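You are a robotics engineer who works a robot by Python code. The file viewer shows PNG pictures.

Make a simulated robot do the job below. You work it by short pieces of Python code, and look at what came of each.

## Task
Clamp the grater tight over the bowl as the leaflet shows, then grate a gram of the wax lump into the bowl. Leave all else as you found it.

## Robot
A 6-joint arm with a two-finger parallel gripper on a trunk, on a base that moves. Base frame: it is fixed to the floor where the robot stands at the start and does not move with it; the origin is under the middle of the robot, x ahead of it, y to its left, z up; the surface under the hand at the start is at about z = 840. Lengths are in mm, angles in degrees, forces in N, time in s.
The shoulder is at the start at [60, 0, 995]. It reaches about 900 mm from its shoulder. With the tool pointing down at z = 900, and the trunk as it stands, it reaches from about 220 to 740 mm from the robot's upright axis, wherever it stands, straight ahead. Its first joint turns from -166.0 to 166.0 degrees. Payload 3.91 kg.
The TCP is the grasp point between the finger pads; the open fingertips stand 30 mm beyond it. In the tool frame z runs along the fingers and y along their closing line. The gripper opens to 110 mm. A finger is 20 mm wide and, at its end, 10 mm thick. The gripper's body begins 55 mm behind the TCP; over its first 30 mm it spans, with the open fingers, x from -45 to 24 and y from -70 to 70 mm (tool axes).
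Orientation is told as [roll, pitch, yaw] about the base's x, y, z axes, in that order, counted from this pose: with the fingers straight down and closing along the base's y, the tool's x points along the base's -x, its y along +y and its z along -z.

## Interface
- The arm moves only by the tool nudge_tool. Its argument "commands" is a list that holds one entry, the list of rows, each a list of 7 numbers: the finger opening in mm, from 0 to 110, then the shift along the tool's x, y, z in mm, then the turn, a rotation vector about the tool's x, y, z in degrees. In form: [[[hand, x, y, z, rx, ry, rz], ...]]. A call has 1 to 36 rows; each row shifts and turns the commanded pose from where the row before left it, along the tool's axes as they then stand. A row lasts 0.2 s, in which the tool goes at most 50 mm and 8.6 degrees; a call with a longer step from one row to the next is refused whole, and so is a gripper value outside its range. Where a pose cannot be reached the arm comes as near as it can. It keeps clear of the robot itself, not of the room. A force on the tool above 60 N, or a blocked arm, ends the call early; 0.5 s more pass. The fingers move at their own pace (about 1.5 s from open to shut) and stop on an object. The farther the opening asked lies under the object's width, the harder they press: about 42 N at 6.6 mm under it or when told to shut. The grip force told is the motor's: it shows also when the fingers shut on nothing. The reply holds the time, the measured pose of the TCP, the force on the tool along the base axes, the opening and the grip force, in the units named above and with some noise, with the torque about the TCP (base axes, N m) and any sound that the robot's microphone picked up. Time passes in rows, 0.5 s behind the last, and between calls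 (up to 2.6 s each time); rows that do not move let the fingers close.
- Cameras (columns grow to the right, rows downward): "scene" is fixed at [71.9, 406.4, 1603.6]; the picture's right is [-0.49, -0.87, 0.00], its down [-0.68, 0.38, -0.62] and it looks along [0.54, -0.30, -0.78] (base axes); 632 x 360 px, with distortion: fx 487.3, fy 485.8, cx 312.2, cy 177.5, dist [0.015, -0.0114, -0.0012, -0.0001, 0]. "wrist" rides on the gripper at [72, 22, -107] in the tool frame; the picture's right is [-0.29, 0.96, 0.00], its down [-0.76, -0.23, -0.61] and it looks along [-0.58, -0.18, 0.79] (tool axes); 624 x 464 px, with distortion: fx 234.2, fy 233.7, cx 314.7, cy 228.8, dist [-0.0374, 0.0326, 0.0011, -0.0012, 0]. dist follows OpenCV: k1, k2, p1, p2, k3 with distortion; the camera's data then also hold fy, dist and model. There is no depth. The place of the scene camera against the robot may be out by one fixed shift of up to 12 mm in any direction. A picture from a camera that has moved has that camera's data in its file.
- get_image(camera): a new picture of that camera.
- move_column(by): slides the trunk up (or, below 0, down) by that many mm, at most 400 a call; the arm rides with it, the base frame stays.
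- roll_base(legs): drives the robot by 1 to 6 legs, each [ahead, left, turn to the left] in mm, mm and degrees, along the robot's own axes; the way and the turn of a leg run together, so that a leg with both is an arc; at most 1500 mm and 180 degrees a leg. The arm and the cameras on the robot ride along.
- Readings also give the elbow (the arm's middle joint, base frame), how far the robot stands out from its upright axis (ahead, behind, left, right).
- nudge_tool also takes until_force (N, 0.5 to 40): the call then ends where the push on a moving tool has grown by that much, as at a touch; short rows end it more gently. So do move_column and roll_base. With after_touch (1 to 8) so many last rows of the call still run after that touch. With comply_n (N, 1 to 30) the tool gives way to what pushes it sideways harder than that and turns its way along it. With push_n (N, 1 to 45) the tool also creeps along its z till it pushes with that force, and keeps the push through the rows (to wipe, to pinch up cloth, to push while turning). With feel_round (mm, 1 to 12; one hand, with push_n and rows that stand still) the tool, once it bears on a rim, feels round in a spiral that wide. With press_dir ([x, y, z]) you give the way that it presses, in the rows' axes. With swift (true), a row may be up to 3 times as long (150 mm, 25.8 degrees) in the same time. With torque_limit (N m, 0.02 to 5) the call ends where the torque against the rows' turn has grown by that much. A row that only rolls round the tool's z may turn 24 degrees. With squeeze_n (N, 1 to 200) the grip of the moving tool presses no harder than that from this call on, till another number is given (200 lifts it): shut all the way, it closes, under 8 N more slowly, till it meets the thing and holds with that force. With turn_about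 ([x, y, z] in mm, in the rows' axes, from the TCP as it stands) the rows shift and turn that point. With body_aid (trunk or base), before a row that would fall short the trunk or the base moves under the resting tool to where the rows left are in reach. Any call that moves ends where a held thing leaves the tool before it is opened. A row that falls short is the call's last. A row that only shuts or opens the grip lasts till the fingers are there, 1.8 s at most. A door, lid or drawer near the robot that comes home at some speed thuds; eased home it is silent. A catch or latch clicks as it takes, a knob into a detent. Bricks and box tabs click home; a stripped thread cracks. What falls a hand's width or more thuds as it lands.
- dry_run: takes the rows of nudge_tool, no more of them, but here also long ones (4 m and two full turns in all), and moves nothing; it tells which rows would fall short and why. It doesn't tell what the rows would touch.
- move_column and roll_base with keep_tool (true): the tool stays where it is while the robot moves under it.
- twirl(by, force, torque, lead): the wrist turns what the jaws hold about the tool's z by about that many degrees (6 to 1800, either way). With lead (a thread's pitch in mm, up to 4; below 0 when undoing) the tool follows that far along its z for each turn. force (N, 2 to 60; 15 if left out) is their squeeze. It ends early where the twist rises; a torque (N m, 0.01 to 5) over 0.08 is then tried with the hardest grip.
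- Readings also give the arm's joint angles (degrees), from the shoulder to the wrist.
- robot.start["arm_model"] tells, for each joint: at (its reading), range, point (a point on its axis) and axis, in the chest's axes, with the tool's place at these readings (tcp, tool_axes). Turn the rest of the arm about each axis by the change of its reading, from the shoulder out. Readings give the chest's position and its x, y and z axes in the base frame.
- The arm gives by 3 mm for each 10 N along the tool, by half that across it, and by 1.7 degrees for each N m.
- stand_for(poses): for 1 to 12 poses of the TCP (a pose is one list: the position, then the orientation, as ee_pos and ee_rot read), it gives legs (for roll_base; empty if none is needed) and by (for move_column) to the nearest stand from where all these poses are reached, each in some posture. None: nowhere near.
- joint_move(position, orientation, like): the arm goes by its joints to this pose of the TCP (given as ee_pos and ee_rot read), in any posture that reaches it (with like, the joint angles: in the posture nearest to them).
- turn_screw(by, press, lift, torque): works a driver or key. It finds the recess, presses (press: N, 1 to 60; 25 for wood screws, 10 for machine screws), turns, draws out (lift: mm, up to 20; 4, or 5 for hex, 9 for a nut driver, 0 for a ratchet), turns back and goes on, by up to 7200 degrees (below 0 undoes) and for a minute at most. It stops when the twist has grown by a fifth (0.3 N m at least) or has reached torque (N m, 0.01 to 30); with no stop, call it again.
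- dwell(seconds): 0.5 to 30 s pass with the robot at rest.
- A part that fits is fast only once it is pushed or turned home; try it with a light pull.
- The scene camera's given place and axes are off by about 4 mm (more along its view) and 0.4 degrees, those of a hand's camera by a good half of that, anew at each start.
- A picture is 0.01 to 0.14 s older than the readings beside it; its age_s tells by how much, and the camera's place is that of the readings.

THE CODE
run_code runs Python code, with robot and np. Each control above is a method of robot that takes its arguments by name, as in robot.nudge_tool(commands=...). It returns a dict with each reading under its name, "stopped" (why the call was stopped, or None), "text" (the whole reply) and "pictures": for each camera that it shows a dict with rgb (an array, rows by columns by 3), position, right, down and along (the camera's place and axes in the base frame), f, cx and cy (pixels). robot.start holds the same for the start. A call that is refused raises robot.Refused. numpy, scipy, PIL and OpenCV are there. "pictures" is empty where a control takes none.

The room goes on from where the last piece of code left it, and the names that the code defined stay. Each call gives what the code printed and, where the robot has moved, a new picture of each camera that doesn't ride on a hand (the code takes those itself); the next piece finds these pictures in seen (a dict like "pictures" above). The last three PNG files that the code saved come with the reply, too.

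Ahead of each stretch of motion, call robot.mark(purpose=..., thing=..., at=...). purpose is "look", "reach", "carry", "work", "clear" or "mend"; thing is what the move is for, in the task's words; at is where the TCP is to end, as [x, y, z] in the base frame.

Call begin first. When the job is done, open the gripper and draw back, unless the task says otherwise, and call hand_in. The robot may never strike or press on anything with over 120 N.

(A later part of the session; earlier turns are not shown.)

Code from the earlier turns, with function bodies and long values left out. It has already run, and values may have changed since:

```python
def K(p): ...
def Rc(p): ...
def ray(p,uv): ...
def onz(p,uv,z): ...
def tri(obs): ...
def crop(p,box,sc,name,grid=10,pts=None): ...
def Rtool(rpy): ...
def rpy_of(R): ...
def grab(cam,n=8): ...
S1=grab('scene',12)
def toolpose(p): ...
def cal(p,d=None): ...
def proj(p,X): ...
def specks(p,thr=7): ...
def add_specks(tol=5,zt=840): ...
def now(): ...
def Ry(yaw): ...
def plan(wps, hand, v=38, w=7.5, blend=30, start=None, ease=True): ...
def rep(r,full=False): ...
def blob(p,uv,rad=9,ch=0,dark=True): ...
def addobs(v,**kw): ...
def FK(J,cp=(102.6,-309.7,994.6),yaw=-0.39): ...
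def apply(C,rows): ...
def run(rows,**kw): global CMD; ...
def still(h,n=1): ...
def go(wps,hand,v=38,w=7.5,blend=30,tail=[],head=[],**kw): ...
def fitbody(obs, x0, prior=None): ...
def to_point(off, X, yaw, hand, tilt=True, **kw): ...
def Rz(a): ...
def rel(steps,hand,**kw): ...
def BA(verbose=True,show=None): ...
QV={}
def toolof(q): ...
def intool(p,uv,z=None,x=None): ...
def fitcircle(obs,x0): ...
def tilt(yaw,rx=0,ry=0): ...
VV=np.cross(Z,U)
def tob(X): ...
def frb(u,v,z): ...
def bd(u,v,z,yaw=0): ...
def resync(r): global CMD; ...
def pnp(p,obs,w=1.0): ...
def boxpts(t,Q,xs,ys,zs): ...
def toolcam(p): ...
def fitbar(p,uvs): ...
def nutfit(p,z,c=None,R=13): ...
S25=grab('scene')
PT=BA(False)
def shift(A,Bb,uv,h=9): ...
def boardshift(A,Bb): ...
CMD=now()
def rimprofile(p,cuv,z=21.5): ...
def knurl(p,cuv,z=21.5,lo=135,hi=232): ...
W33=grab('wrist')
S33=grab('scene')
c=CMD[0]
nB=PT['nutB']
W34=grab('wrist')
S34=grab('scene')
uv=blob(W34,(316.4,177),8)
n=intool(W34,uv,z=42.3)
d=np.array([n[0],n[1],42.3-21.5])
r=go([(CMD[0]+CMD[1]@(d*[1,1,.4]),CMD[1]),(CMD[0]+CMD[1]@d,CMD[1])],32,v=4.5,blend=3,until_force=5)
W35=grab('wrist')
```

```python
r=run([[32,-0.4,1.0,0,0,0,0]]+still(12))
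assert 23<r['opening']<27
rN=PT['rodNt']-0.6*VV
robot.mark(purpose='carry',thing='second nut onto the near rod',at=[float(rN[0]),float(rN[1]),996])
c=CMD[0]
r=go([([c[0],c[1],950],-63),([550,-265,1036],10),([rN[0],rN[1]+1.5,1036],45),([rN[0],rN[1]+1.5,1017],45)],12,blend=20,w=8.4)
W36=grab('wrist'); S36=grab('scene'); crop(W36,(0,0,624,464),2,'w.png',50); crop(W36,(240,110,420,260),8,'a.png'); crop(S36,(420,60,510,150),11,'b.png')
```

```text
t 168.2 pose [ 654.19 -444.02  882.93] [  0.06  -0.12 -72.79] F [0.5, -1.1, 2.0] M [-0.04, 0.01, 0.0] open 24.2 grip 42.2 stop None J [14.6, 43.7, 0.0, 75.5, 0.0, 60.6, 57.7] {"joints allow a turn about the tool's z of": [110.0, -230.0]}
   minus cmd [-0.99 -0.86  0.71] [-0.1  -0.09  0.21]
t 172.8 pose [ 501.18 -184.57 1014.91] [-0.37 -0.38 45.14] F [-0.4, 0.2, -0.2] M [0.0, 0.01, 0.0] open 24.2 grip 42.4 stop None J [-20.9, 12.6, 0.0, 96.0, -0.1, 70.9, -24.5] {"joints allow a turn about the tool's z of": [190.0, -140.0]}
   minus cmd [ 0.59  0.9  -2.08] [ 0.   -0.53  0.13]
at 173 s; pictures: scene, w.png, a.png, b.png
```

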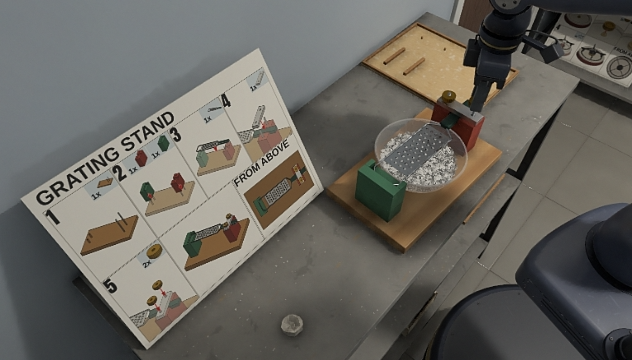

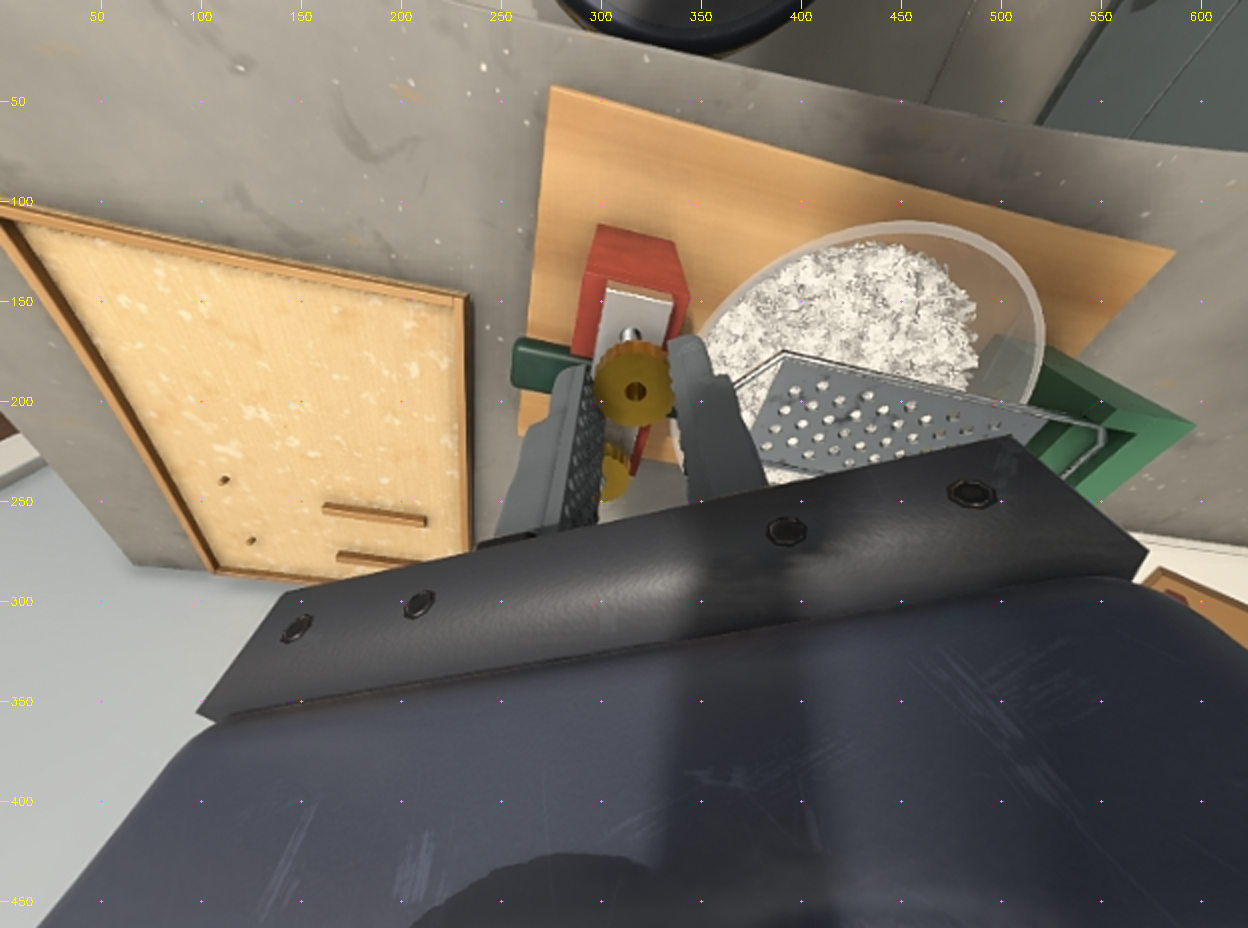

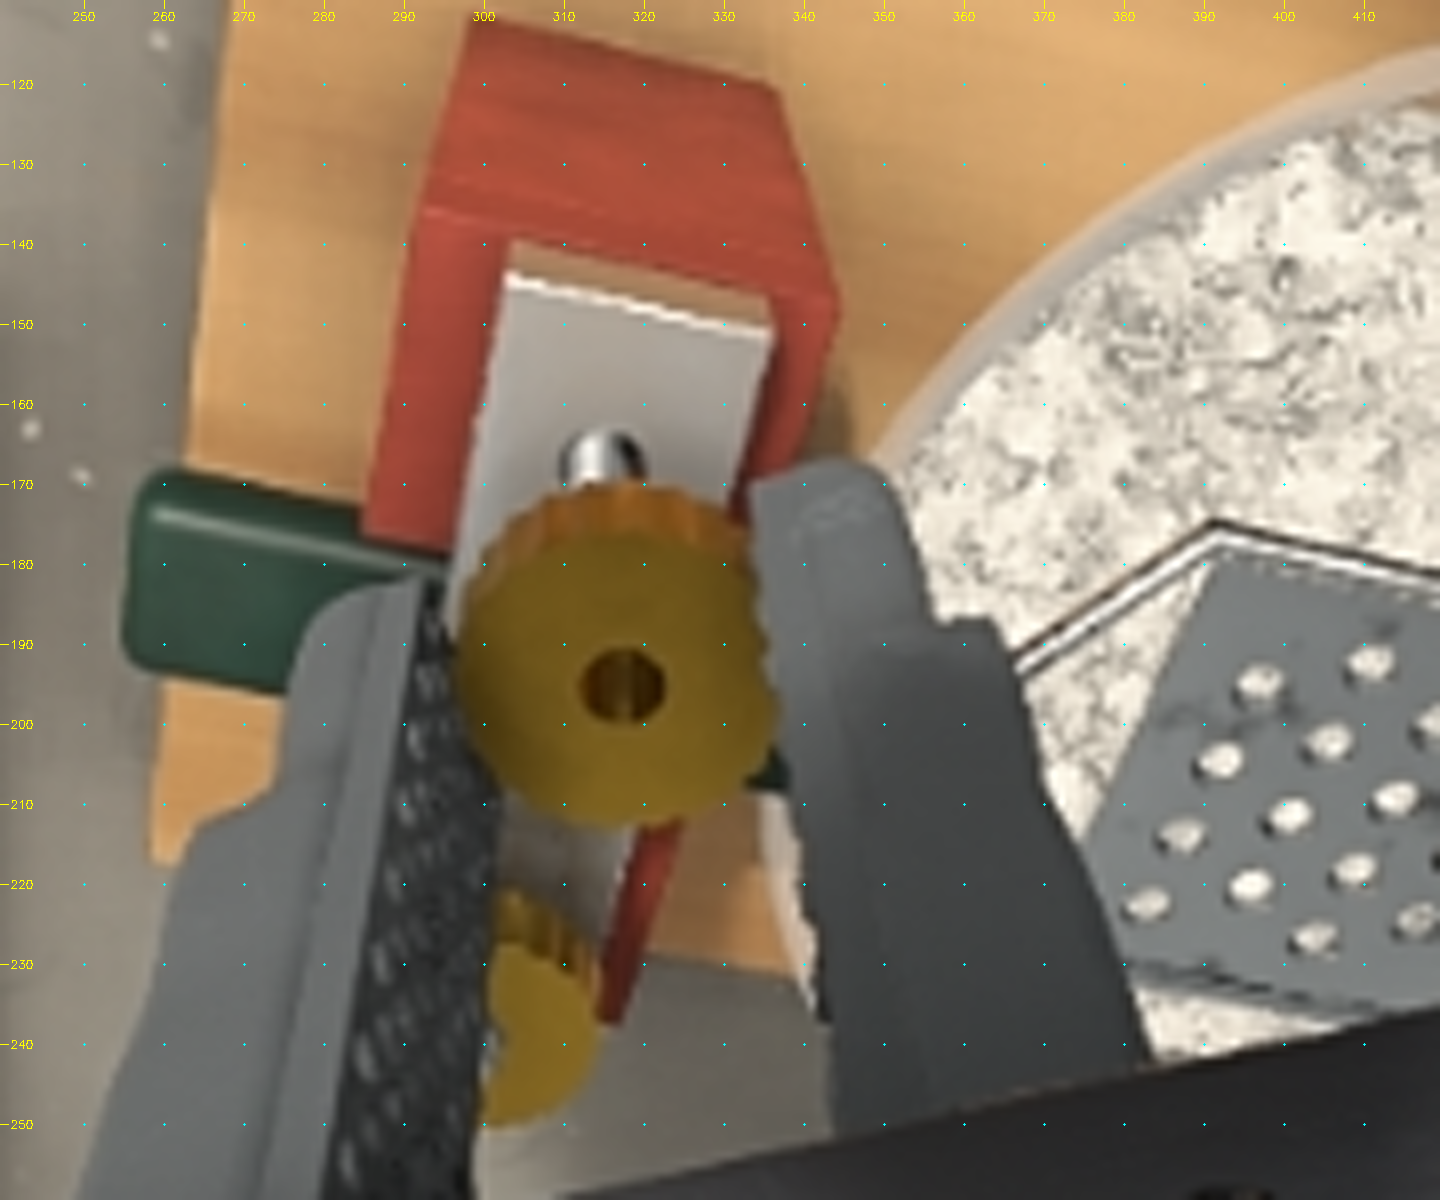

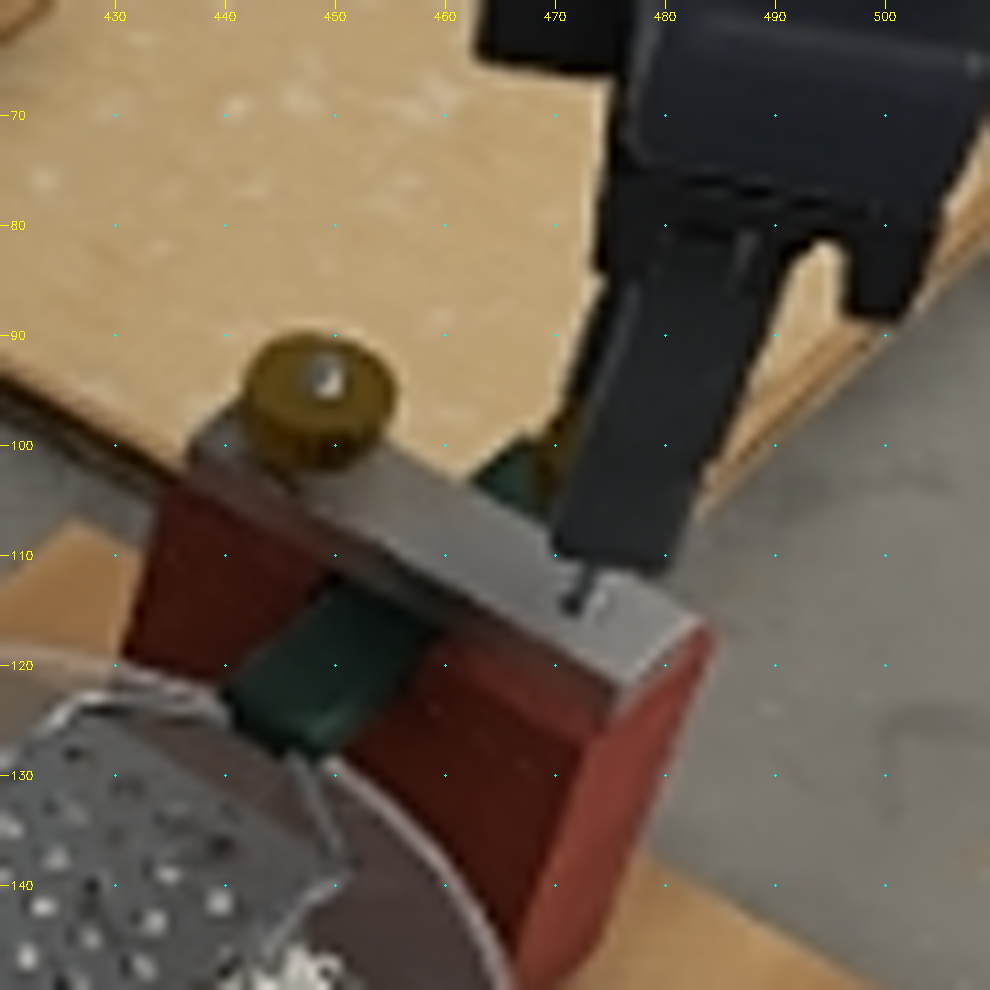

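```python
def speckobs(p,tol=4):
    q=cal(p); ob=[]; K_=[k for k in PT if k.startswith('sp')]
    for uv in specks(p):
        X=onz(q,uv,842); k=min(K_,key=lambda k:np.linalg.norm(PT[k]-X))
        if np.linalg.norm(PT[k]-X)<tol: ob.append((PT[k],uv))
    return ob
sh=-0.62*VV
ob=speckobs(W36)+[(PT['r2']+sh,(344.8,147.3)),(PT['r3']+sh,(291.6,135.3)),(PT['cNR']+sh,(275.5,42.5)),(PT['cFR']+sh,(258.3,217.2))]
q,e,f=pnp(W36,ob); print(len(ob),e,f[-8:],f.std())
t,Q=toolof(q); nt=t+Q@np.array([0.5,0.25,20]); nb=t+Q@np.array([0.5,0.25,34])
print('tcp',tob(t),rpy_of(Q),'nut bottom',tob(nb),'rod',tob(PT['rodNt']+sh),'rod foot seen',tob(onz(q,(314,166.9),958.5)))
```

```text
17 [-0.37  0.1  -0.49 -0.1   0.02  0.06] [ 0.26  0.1  -0.09 -0.05 -0.58  0.63  0.29 -0.43] 0.18539640088455486
tcp [  -2.35  -28.37 1015.35] [-0.27 -0.36 45.08] nut bottom [ -2.28 -28.67 981.35] rod [  0.14 -29.78 976.59] rod foot seen [  0.4  -30.81 958.5 ]
at 173 s; pictures: none, as the robot has not moved
```

```python
CMD=(t.copy(),Q.copy())
r=rel([bd(2.7,-1.4,-2)],12,v=3)
W37=grab('wrist'); d=[shift(W36,W37,uv) for uv in [(296,140),(340,150)]]; print(d)
crop(W37,(270,120,370,220),12,'a.png')
```

```text
t 173.7 pose [ 500.74 -188.88 1013.22] [-0.37 -0.46 45.04] F [1.2, 0.0, 0.4] M [-0.02, 0.03, 0.0] open 24.2 grip 41.6 stop None J [-20.3, 12.6, 0.0, 96.4, -0.1, 70.6, -25.1] {"joints allow a turn about the tool's z of": [190.0, -140.0]}
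   minus cmd [ 0.1  -1.7  -0.13] [ 0.   -0.14 -0.04]
[array([4.42, 3.29], dtype=float32), array([4.32, 3.41], dtype=float32)]
at 174 s; pictures: scene, a.png
```

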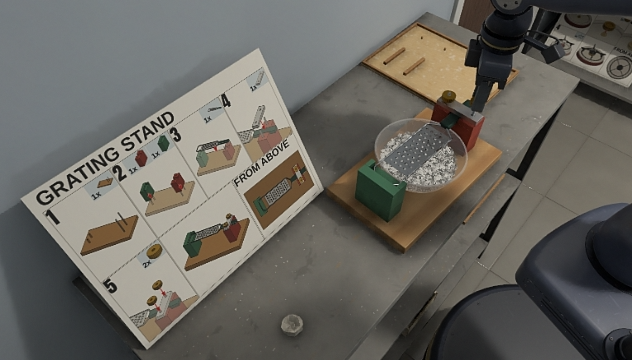

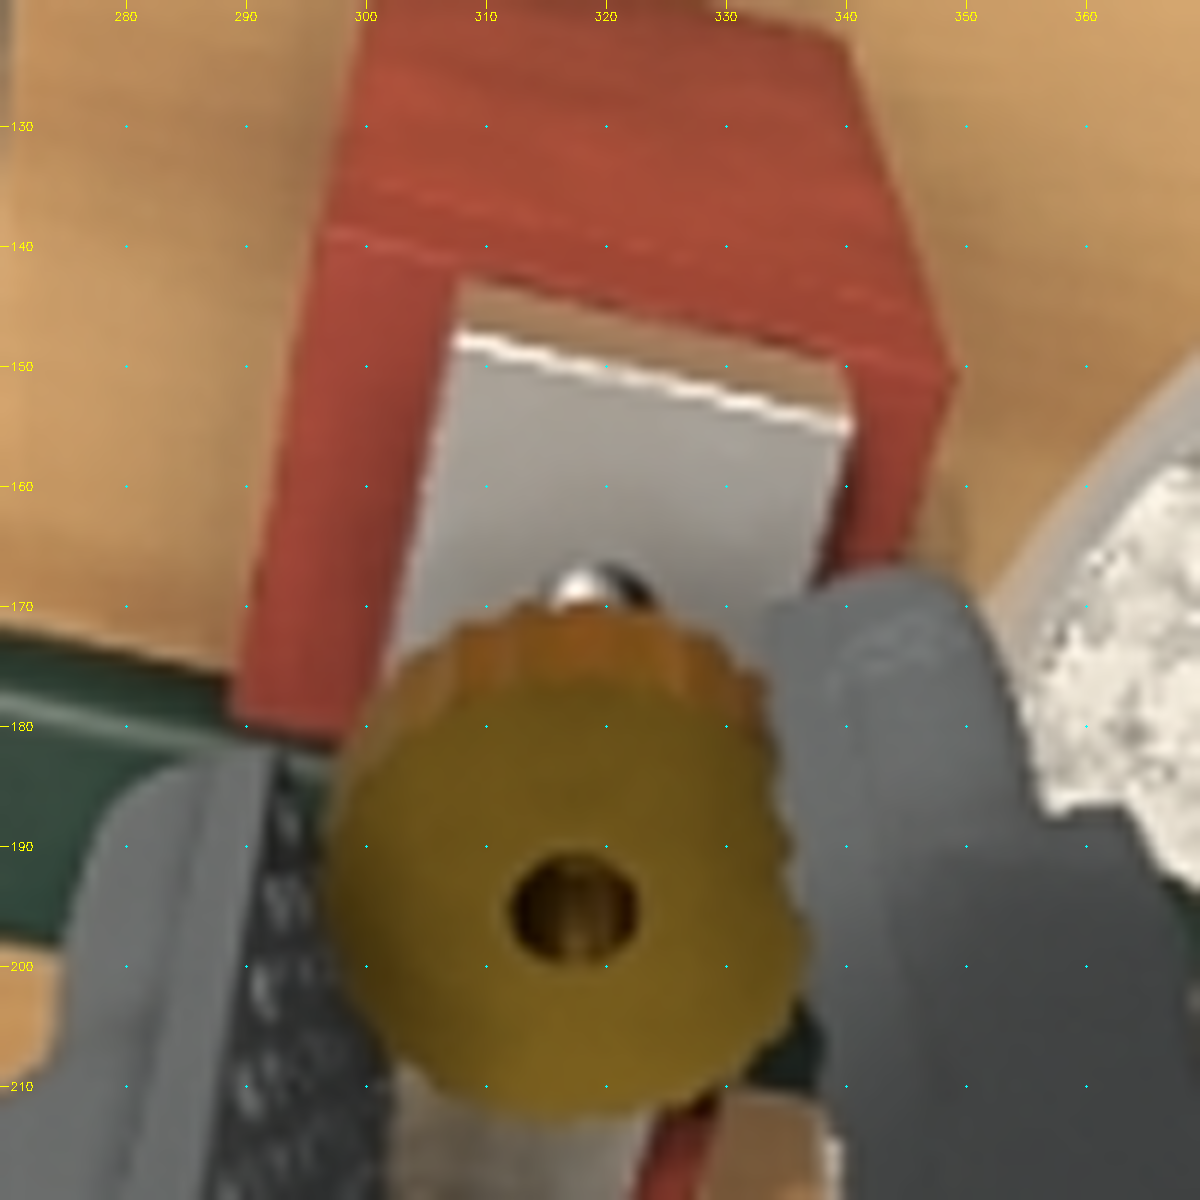

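```python
ob=speckobs(W37)+[(PT['r2']+sh,(349.2,150.7)),(PT['r3']+sh,(296.0,138.6))]
q,e,f=pnp(W37,ob); t,Q=toolof(q); nb=tob(t+Q@np.array([0.5,0.25,34])); print(nb,tob(onz(q,(318.4,170.2),958.5)))
err=np.array([0.25,-30.1])-nb[:2]; print(err)
CMD=(t.copy(),Q.copy())
r=rel([bd(err[0],err[1],-1.5),bd(0,0,-18)],12,v=2.6,blend=0.5,until_force=4); resync(r)
print(tob(now()[0]))
W38=grab('wrist'); S38=grab('scene'); crop(W38,(270,130,370,230),12,'a.png'); boardshift(S25,S38)
```

```text
[  1.21 -29.88 979.59] [  0.37 -30.92 958.5 ]
[-0.96 -0.22]
t 176.1 pose [ 498.45 -187.74  997.09] [-0.18 -0.33 45.18] F [1.3, 0.3, -1.0] M [0.03, 0.0, 0.01] open 24.3 grip 42.0 stop stopped in row 9: the force on the tool changed by as much as was asked; the commanded pose now lies on the row's line, as far along as the tool got J [-20.5, 13.5, 0.0, 98.3, -0.1, 67.8, -25.0] {"joints allow a turn about the tool's z of": [190.0, -140.0], 'stopped in row 9': "the force on the tool changed by as much as was asked; the commanded pose now lies on the row's line, as far along as the tool got"}
   minus cmd [-2.04 -0.68  2.99] [-0.    0.19  0.12]
[  0.3  -32.02 997.09]
[array([0.51, 0.4 ], dtype=float32), array([-0.09, -0.02], dtype=float32), array([0.32, 0.32], dtype=float32), array([0.33, 0.11], dtype=float32)]
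at 176 s; pictures: scene, a.png
```

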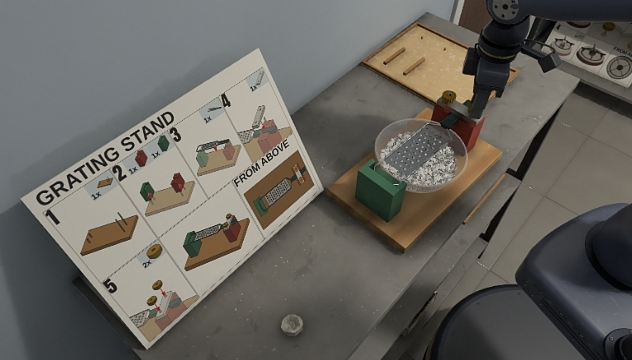

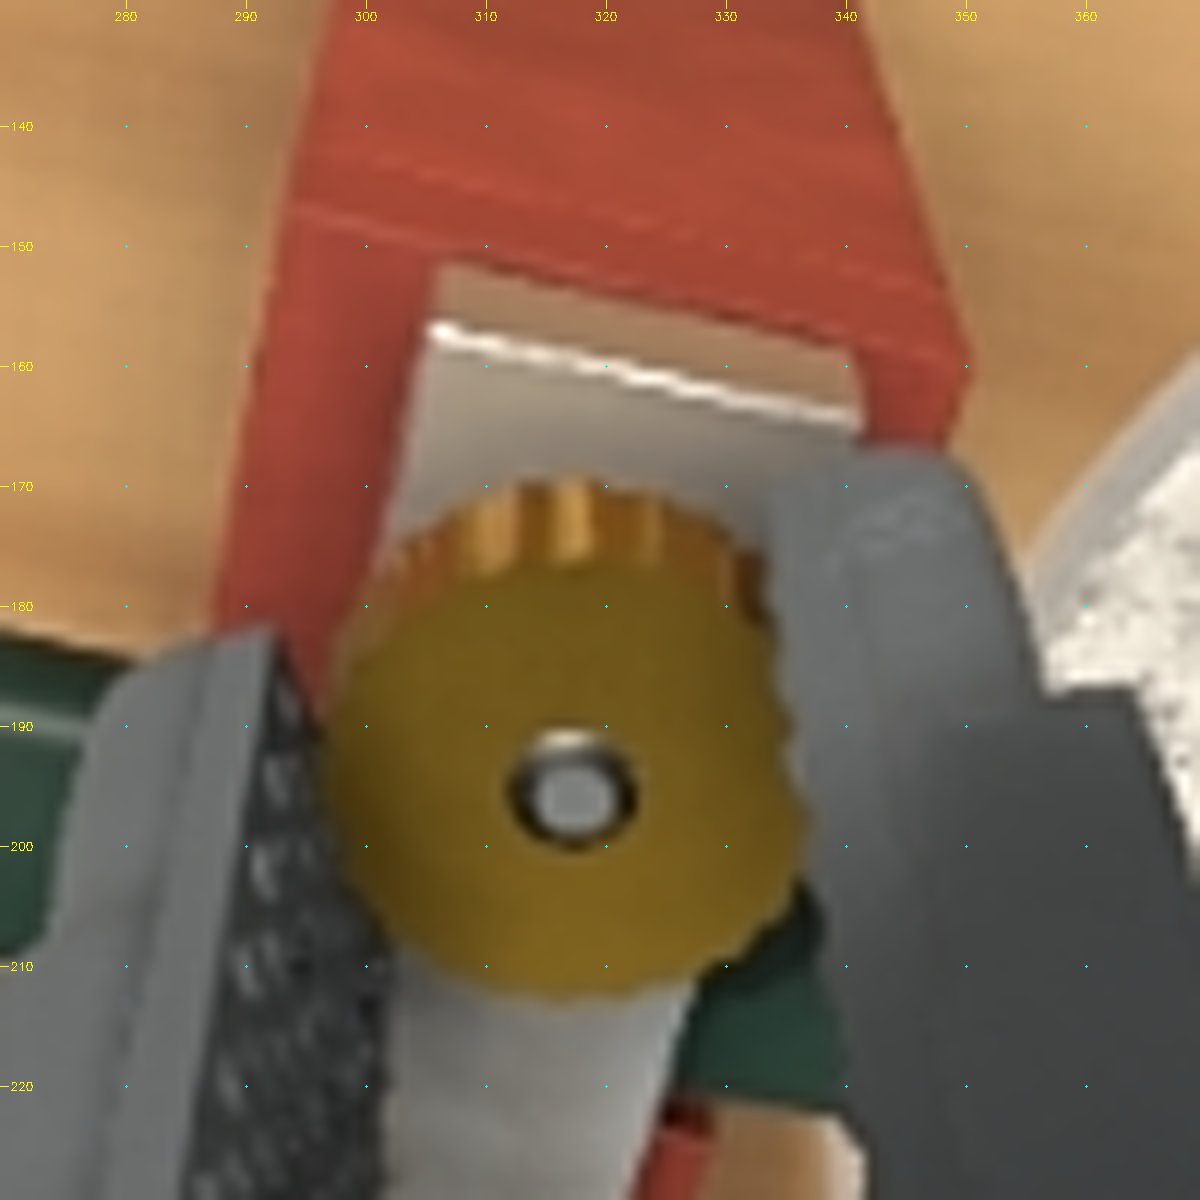

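```python
robot.mark(purpose='work',thing='second nut, screw it down tight',at=[float(rN[0]),float(rN[1]),992])
rows=still(12,2)+[[12,0,0,0,0,0,a] for a in [6,12,18,18,18,18,18,18,18,18,12,6]]
r=run(rows,push_n=4,turn_about=[0.3,0.1,20],torque_limit=0.2)
if r['stopped'] is None:
    r=rep(robot.twirl(by=1800,force=15,lead=1.0,torque=0.6),True)
W39=grab('wrist'); S39=grab('scene'); crop(W39,(0,0,624,464),2,'w.png',50); crop(W39,(290,160,345,215),20,'c.png',5); crop(S39,(420,60,510,150),11,'b.png'); boardshift(S25,S39)
```

```text
t 179.3 pose [ 500.74 -187.02  996.71] [   0.24    0.24 -134.68] F [3.4, 1.1, 5.0] M [0.02, 0.02, -0.03] open 24.2 grip 42.0 stop None J [-20.6, 13.8, 0.0, 98.1, -0.1, 67.7, 155.0] {"joints allow a turn about the tool's z of": [10.0, -320.0]}
   minus cmd [ 0.25  0.04 -0.73] [-0.11  0.21  0.26]
clock: 246.5
ee_pos: [499.9, -187.6, 996.2]
ee_rot: [0.0, -0.2, 17.9]
contact_force: [-0.2, 0.5, -1.1]
mean force: [0.37, 0.52, 0.39]
moment: [0.01, -0.01, -0.04]
opening: 38.2
grasp_force: 0.1
joint angles: [-20.5, 13.8, 0.0, 98.3, 0.0, 67.7, 2.2]
elbow: [214.7, -293.1, 1356.4]
trunk travel left (down, up): [-435.0, 155.0]
robot x, y, heading: [103.2, -310.2, -0.3]
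stands out: [446.0, 296.0, 296.0, 296.0]
chest position: [103.0, -310.7, 995.0]
chest axes: [[1.0, -0.0068, -0.0003], [0.0068, 1.0, -0.0007], [0.0003, 0.0007, 1.0]]
fingers rolled: 1276.0
strokes: 11
stopped: it turns too hard, or the strokes slip, at about 0.50 N m
t 246.5 pose [ 499.31 -188.76  995.55] [-0.12 -0.24 17.96] F [-0.2, 0.5, -1.1] M [0.01, -0.01, -0.04] open 38.2 grip 0.1 stop it turns too hard, or the strokes slip, at about 0.50 N m J [-20.5, 13.8, 0.0, 98.3, 0.0, 67.7, 2.2] {'mean force': [0.37, 0.52, 0.39], 'fingers rolled': 1276.0, 'strokes': 11}
[array([0.57, 0.42], dtype=float32), array([-0.12,  0.01], dtype=float32), array([0.34, 0.32], dtype=float32), array([0.89, 0.48], dtype=float32)]
at 247 s; pictures: scene, w.png, c.png, b.png
```

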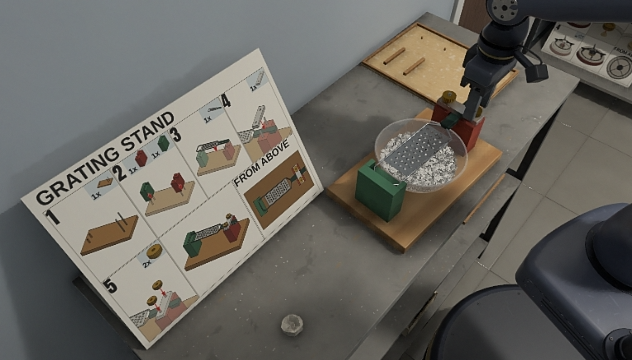

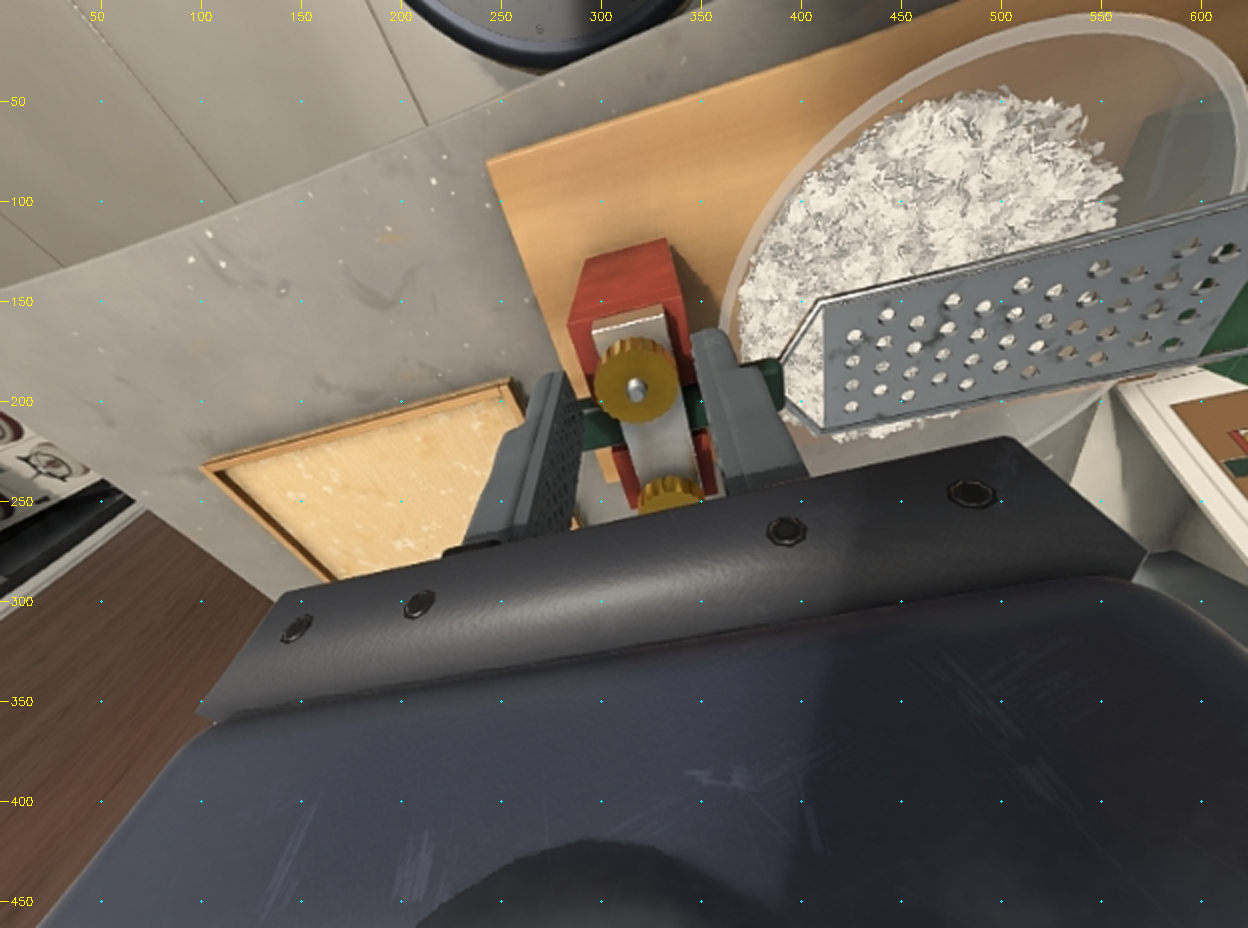

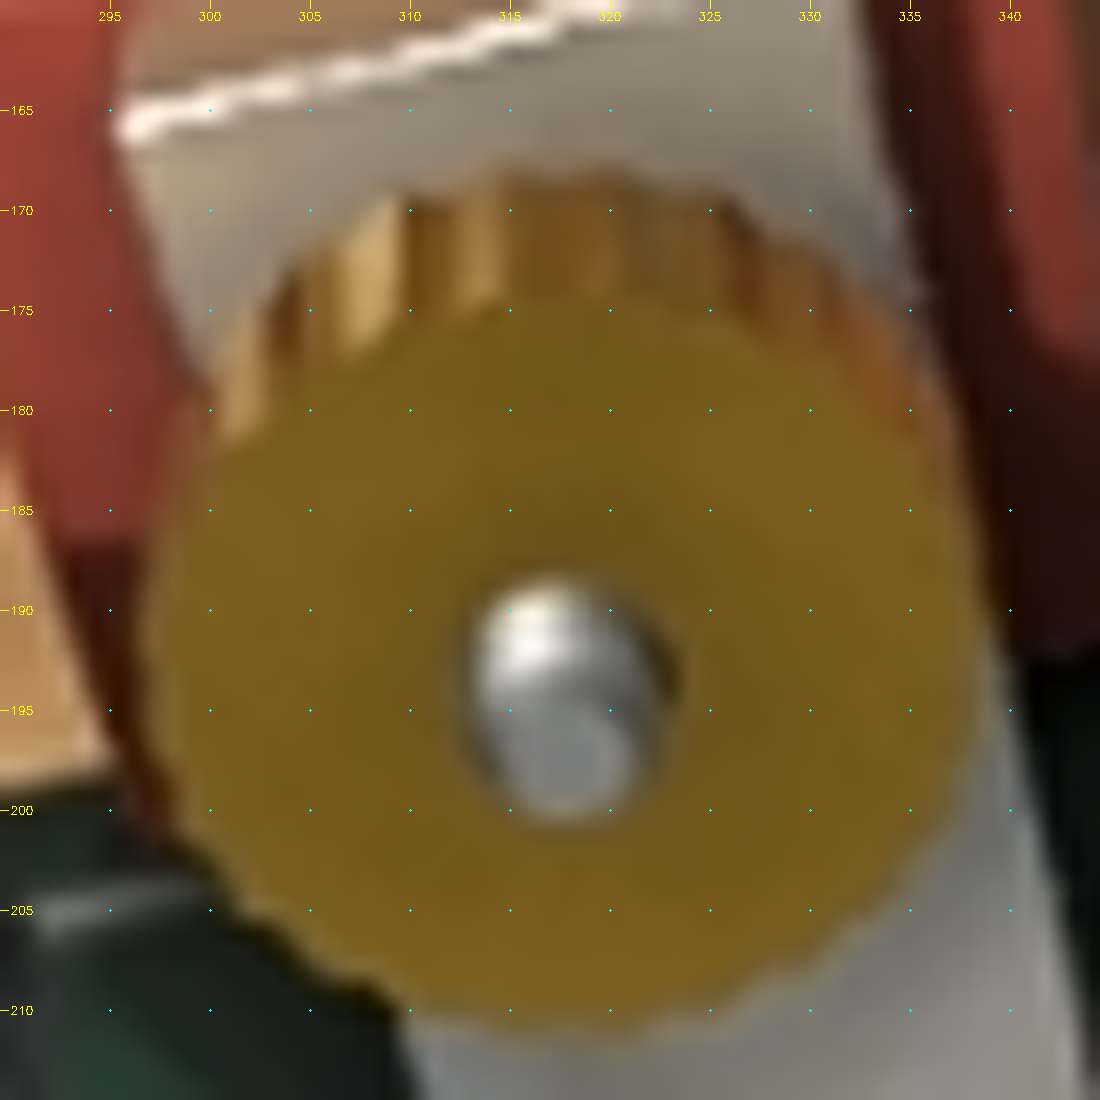

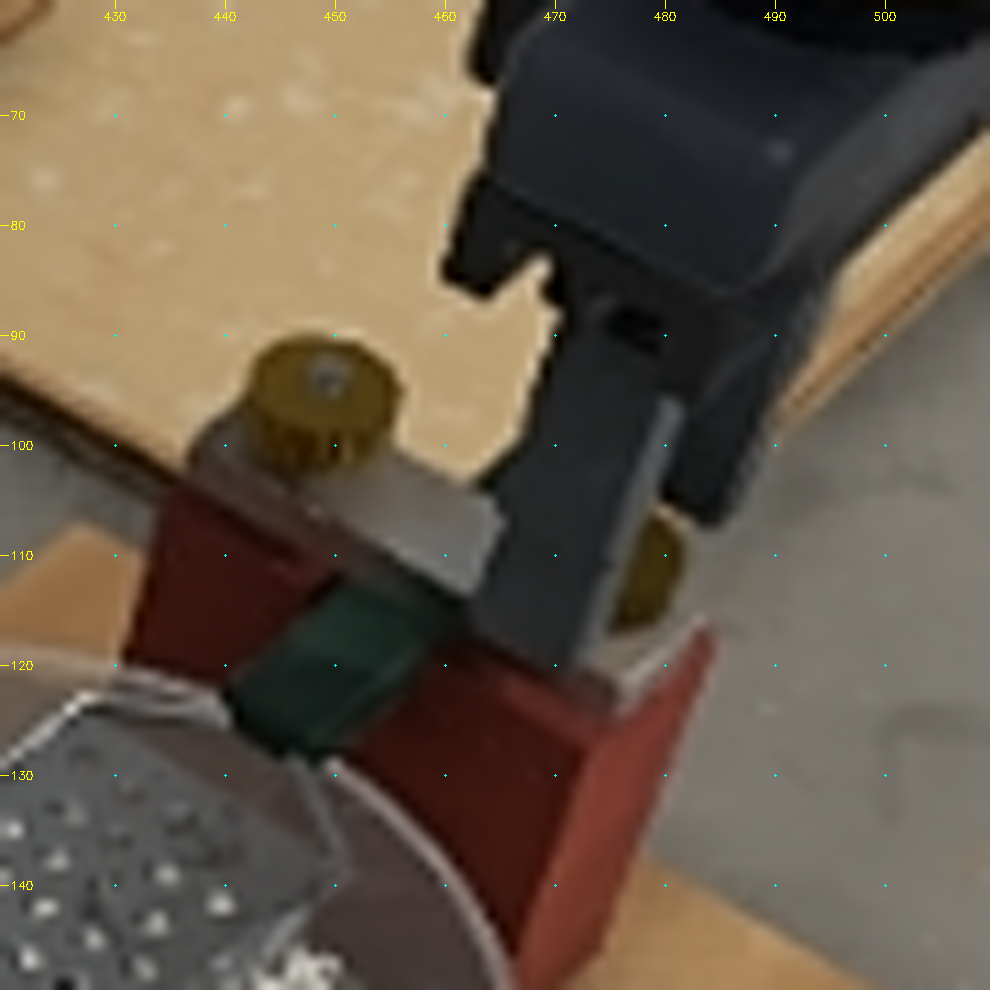

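```python
crop(S39,(270,302,314,346),25,'a.png',5); crop(S1,(270,302,314,346),25,'b.png',5)
qs=QV['S']
for z in (850,860,870): print(onz(qs,(291.5,324),z),np.linalg.norm(onz(qs,(280.3,324),z)-onz(qs,(302.5,324),z)))
print(ray(qs,(291.5,324)))
print([onz(qs,uv,843) for uv in [(147,349.5),(323.5,189)]])
```

```text
[347.45 289.12 850.  ] 35.525385077561005
[343.71 290.74 860.  ] 35.055048200043856
[339.97 292.36 870.  ] 34.58471132252673
[ 0.35 -0.15 -0.93]
[array([425.57, 503.16, 843.  ]), array([561.93, 103.2 , 843.  ])]
at 247 s; pictures: a.png, b.png
```

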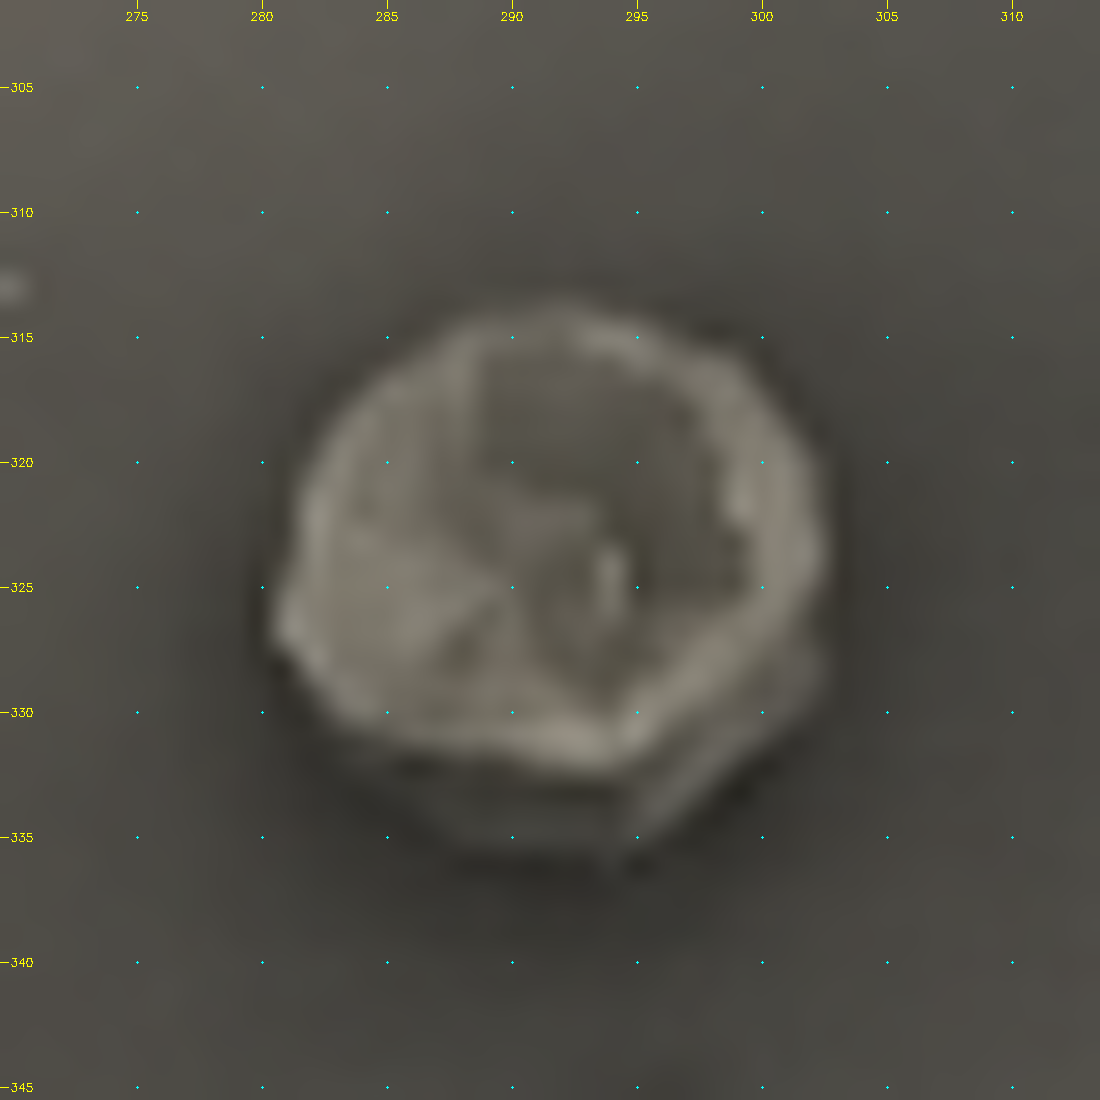

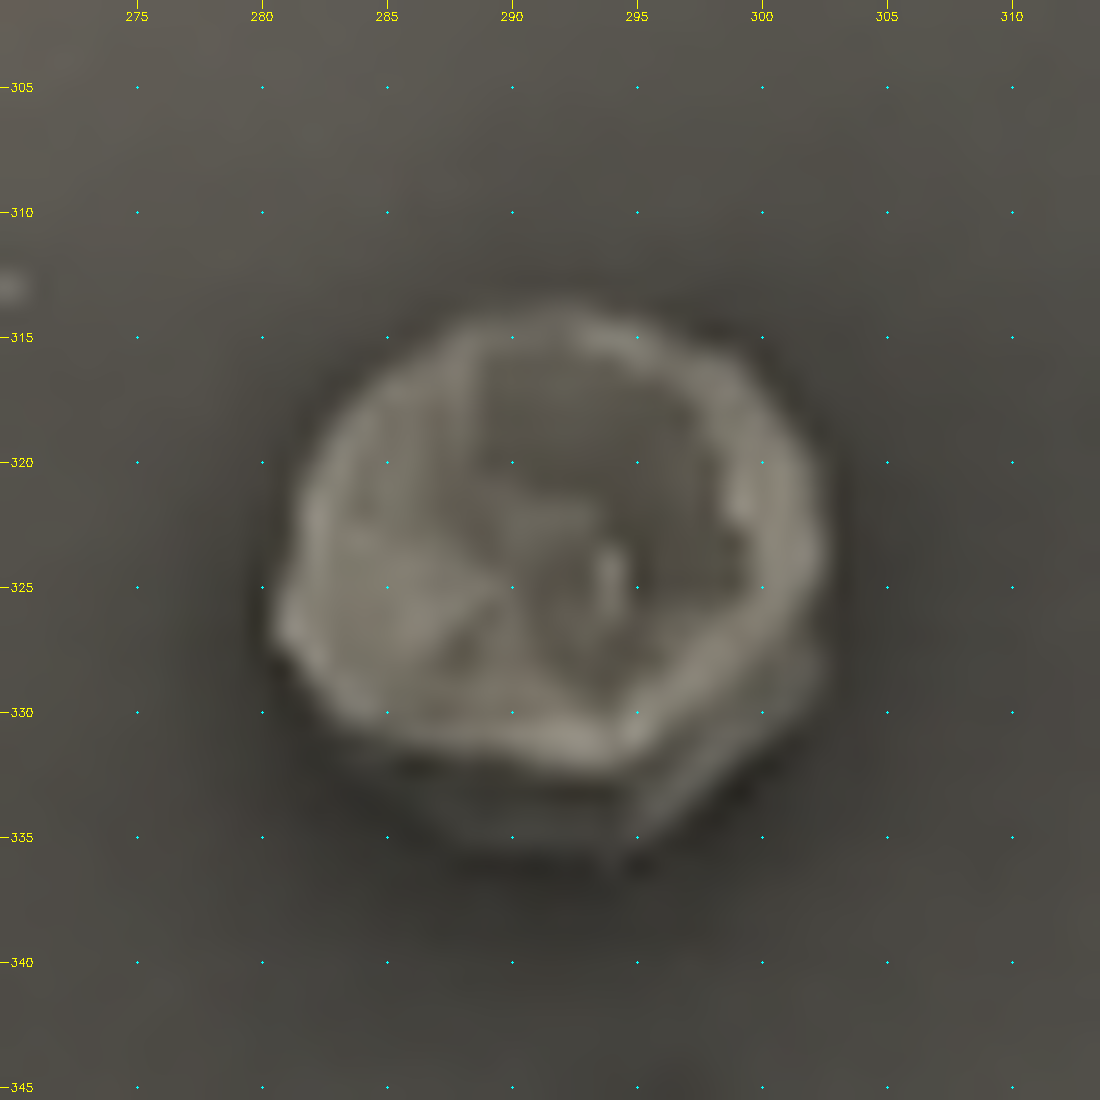

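```python
CMD=now(); c=CMD[0]
robot.mark(purpose='reach',thing='wax lump',at=[345,290,882])
r=go([([c[0],c[1],1045],CMD[1]),([420,60,1030],25),([345,290,975],30),([345,290,925],30)],lambda s:38 if s<0.15 else 62,blend=22,v=42,squeeze_n=200)
W40=grab('wrist',16); S40=grab('scene'); crop(W40,(0,0,624,464),2,'w.png',50); crop(W40,(270,120,370,220),12,'a.png'); crop(S40,(340,70,510,230),8,'b.png')
```

```text
t 250.4 pose [346.44 294.11 928.01] [ 0.23  0.08 30.  ] F [-0.3, 0.1, 0.5] M [0.01, 0.01, 0.0] open 62.1 grip 0.1 stop None J [-73.3, 59.8, 0.0, 36.9, 0.2, 83.0, 42.9] {"joints allow a turn about the tool's z of": [130.0, -210.0]}
   minus cmd [1.43 4.13 3.02] [ 0.16  0.18 -0.  ]
at 250 s; pictures: scene, w.png, a.png, b.png
```

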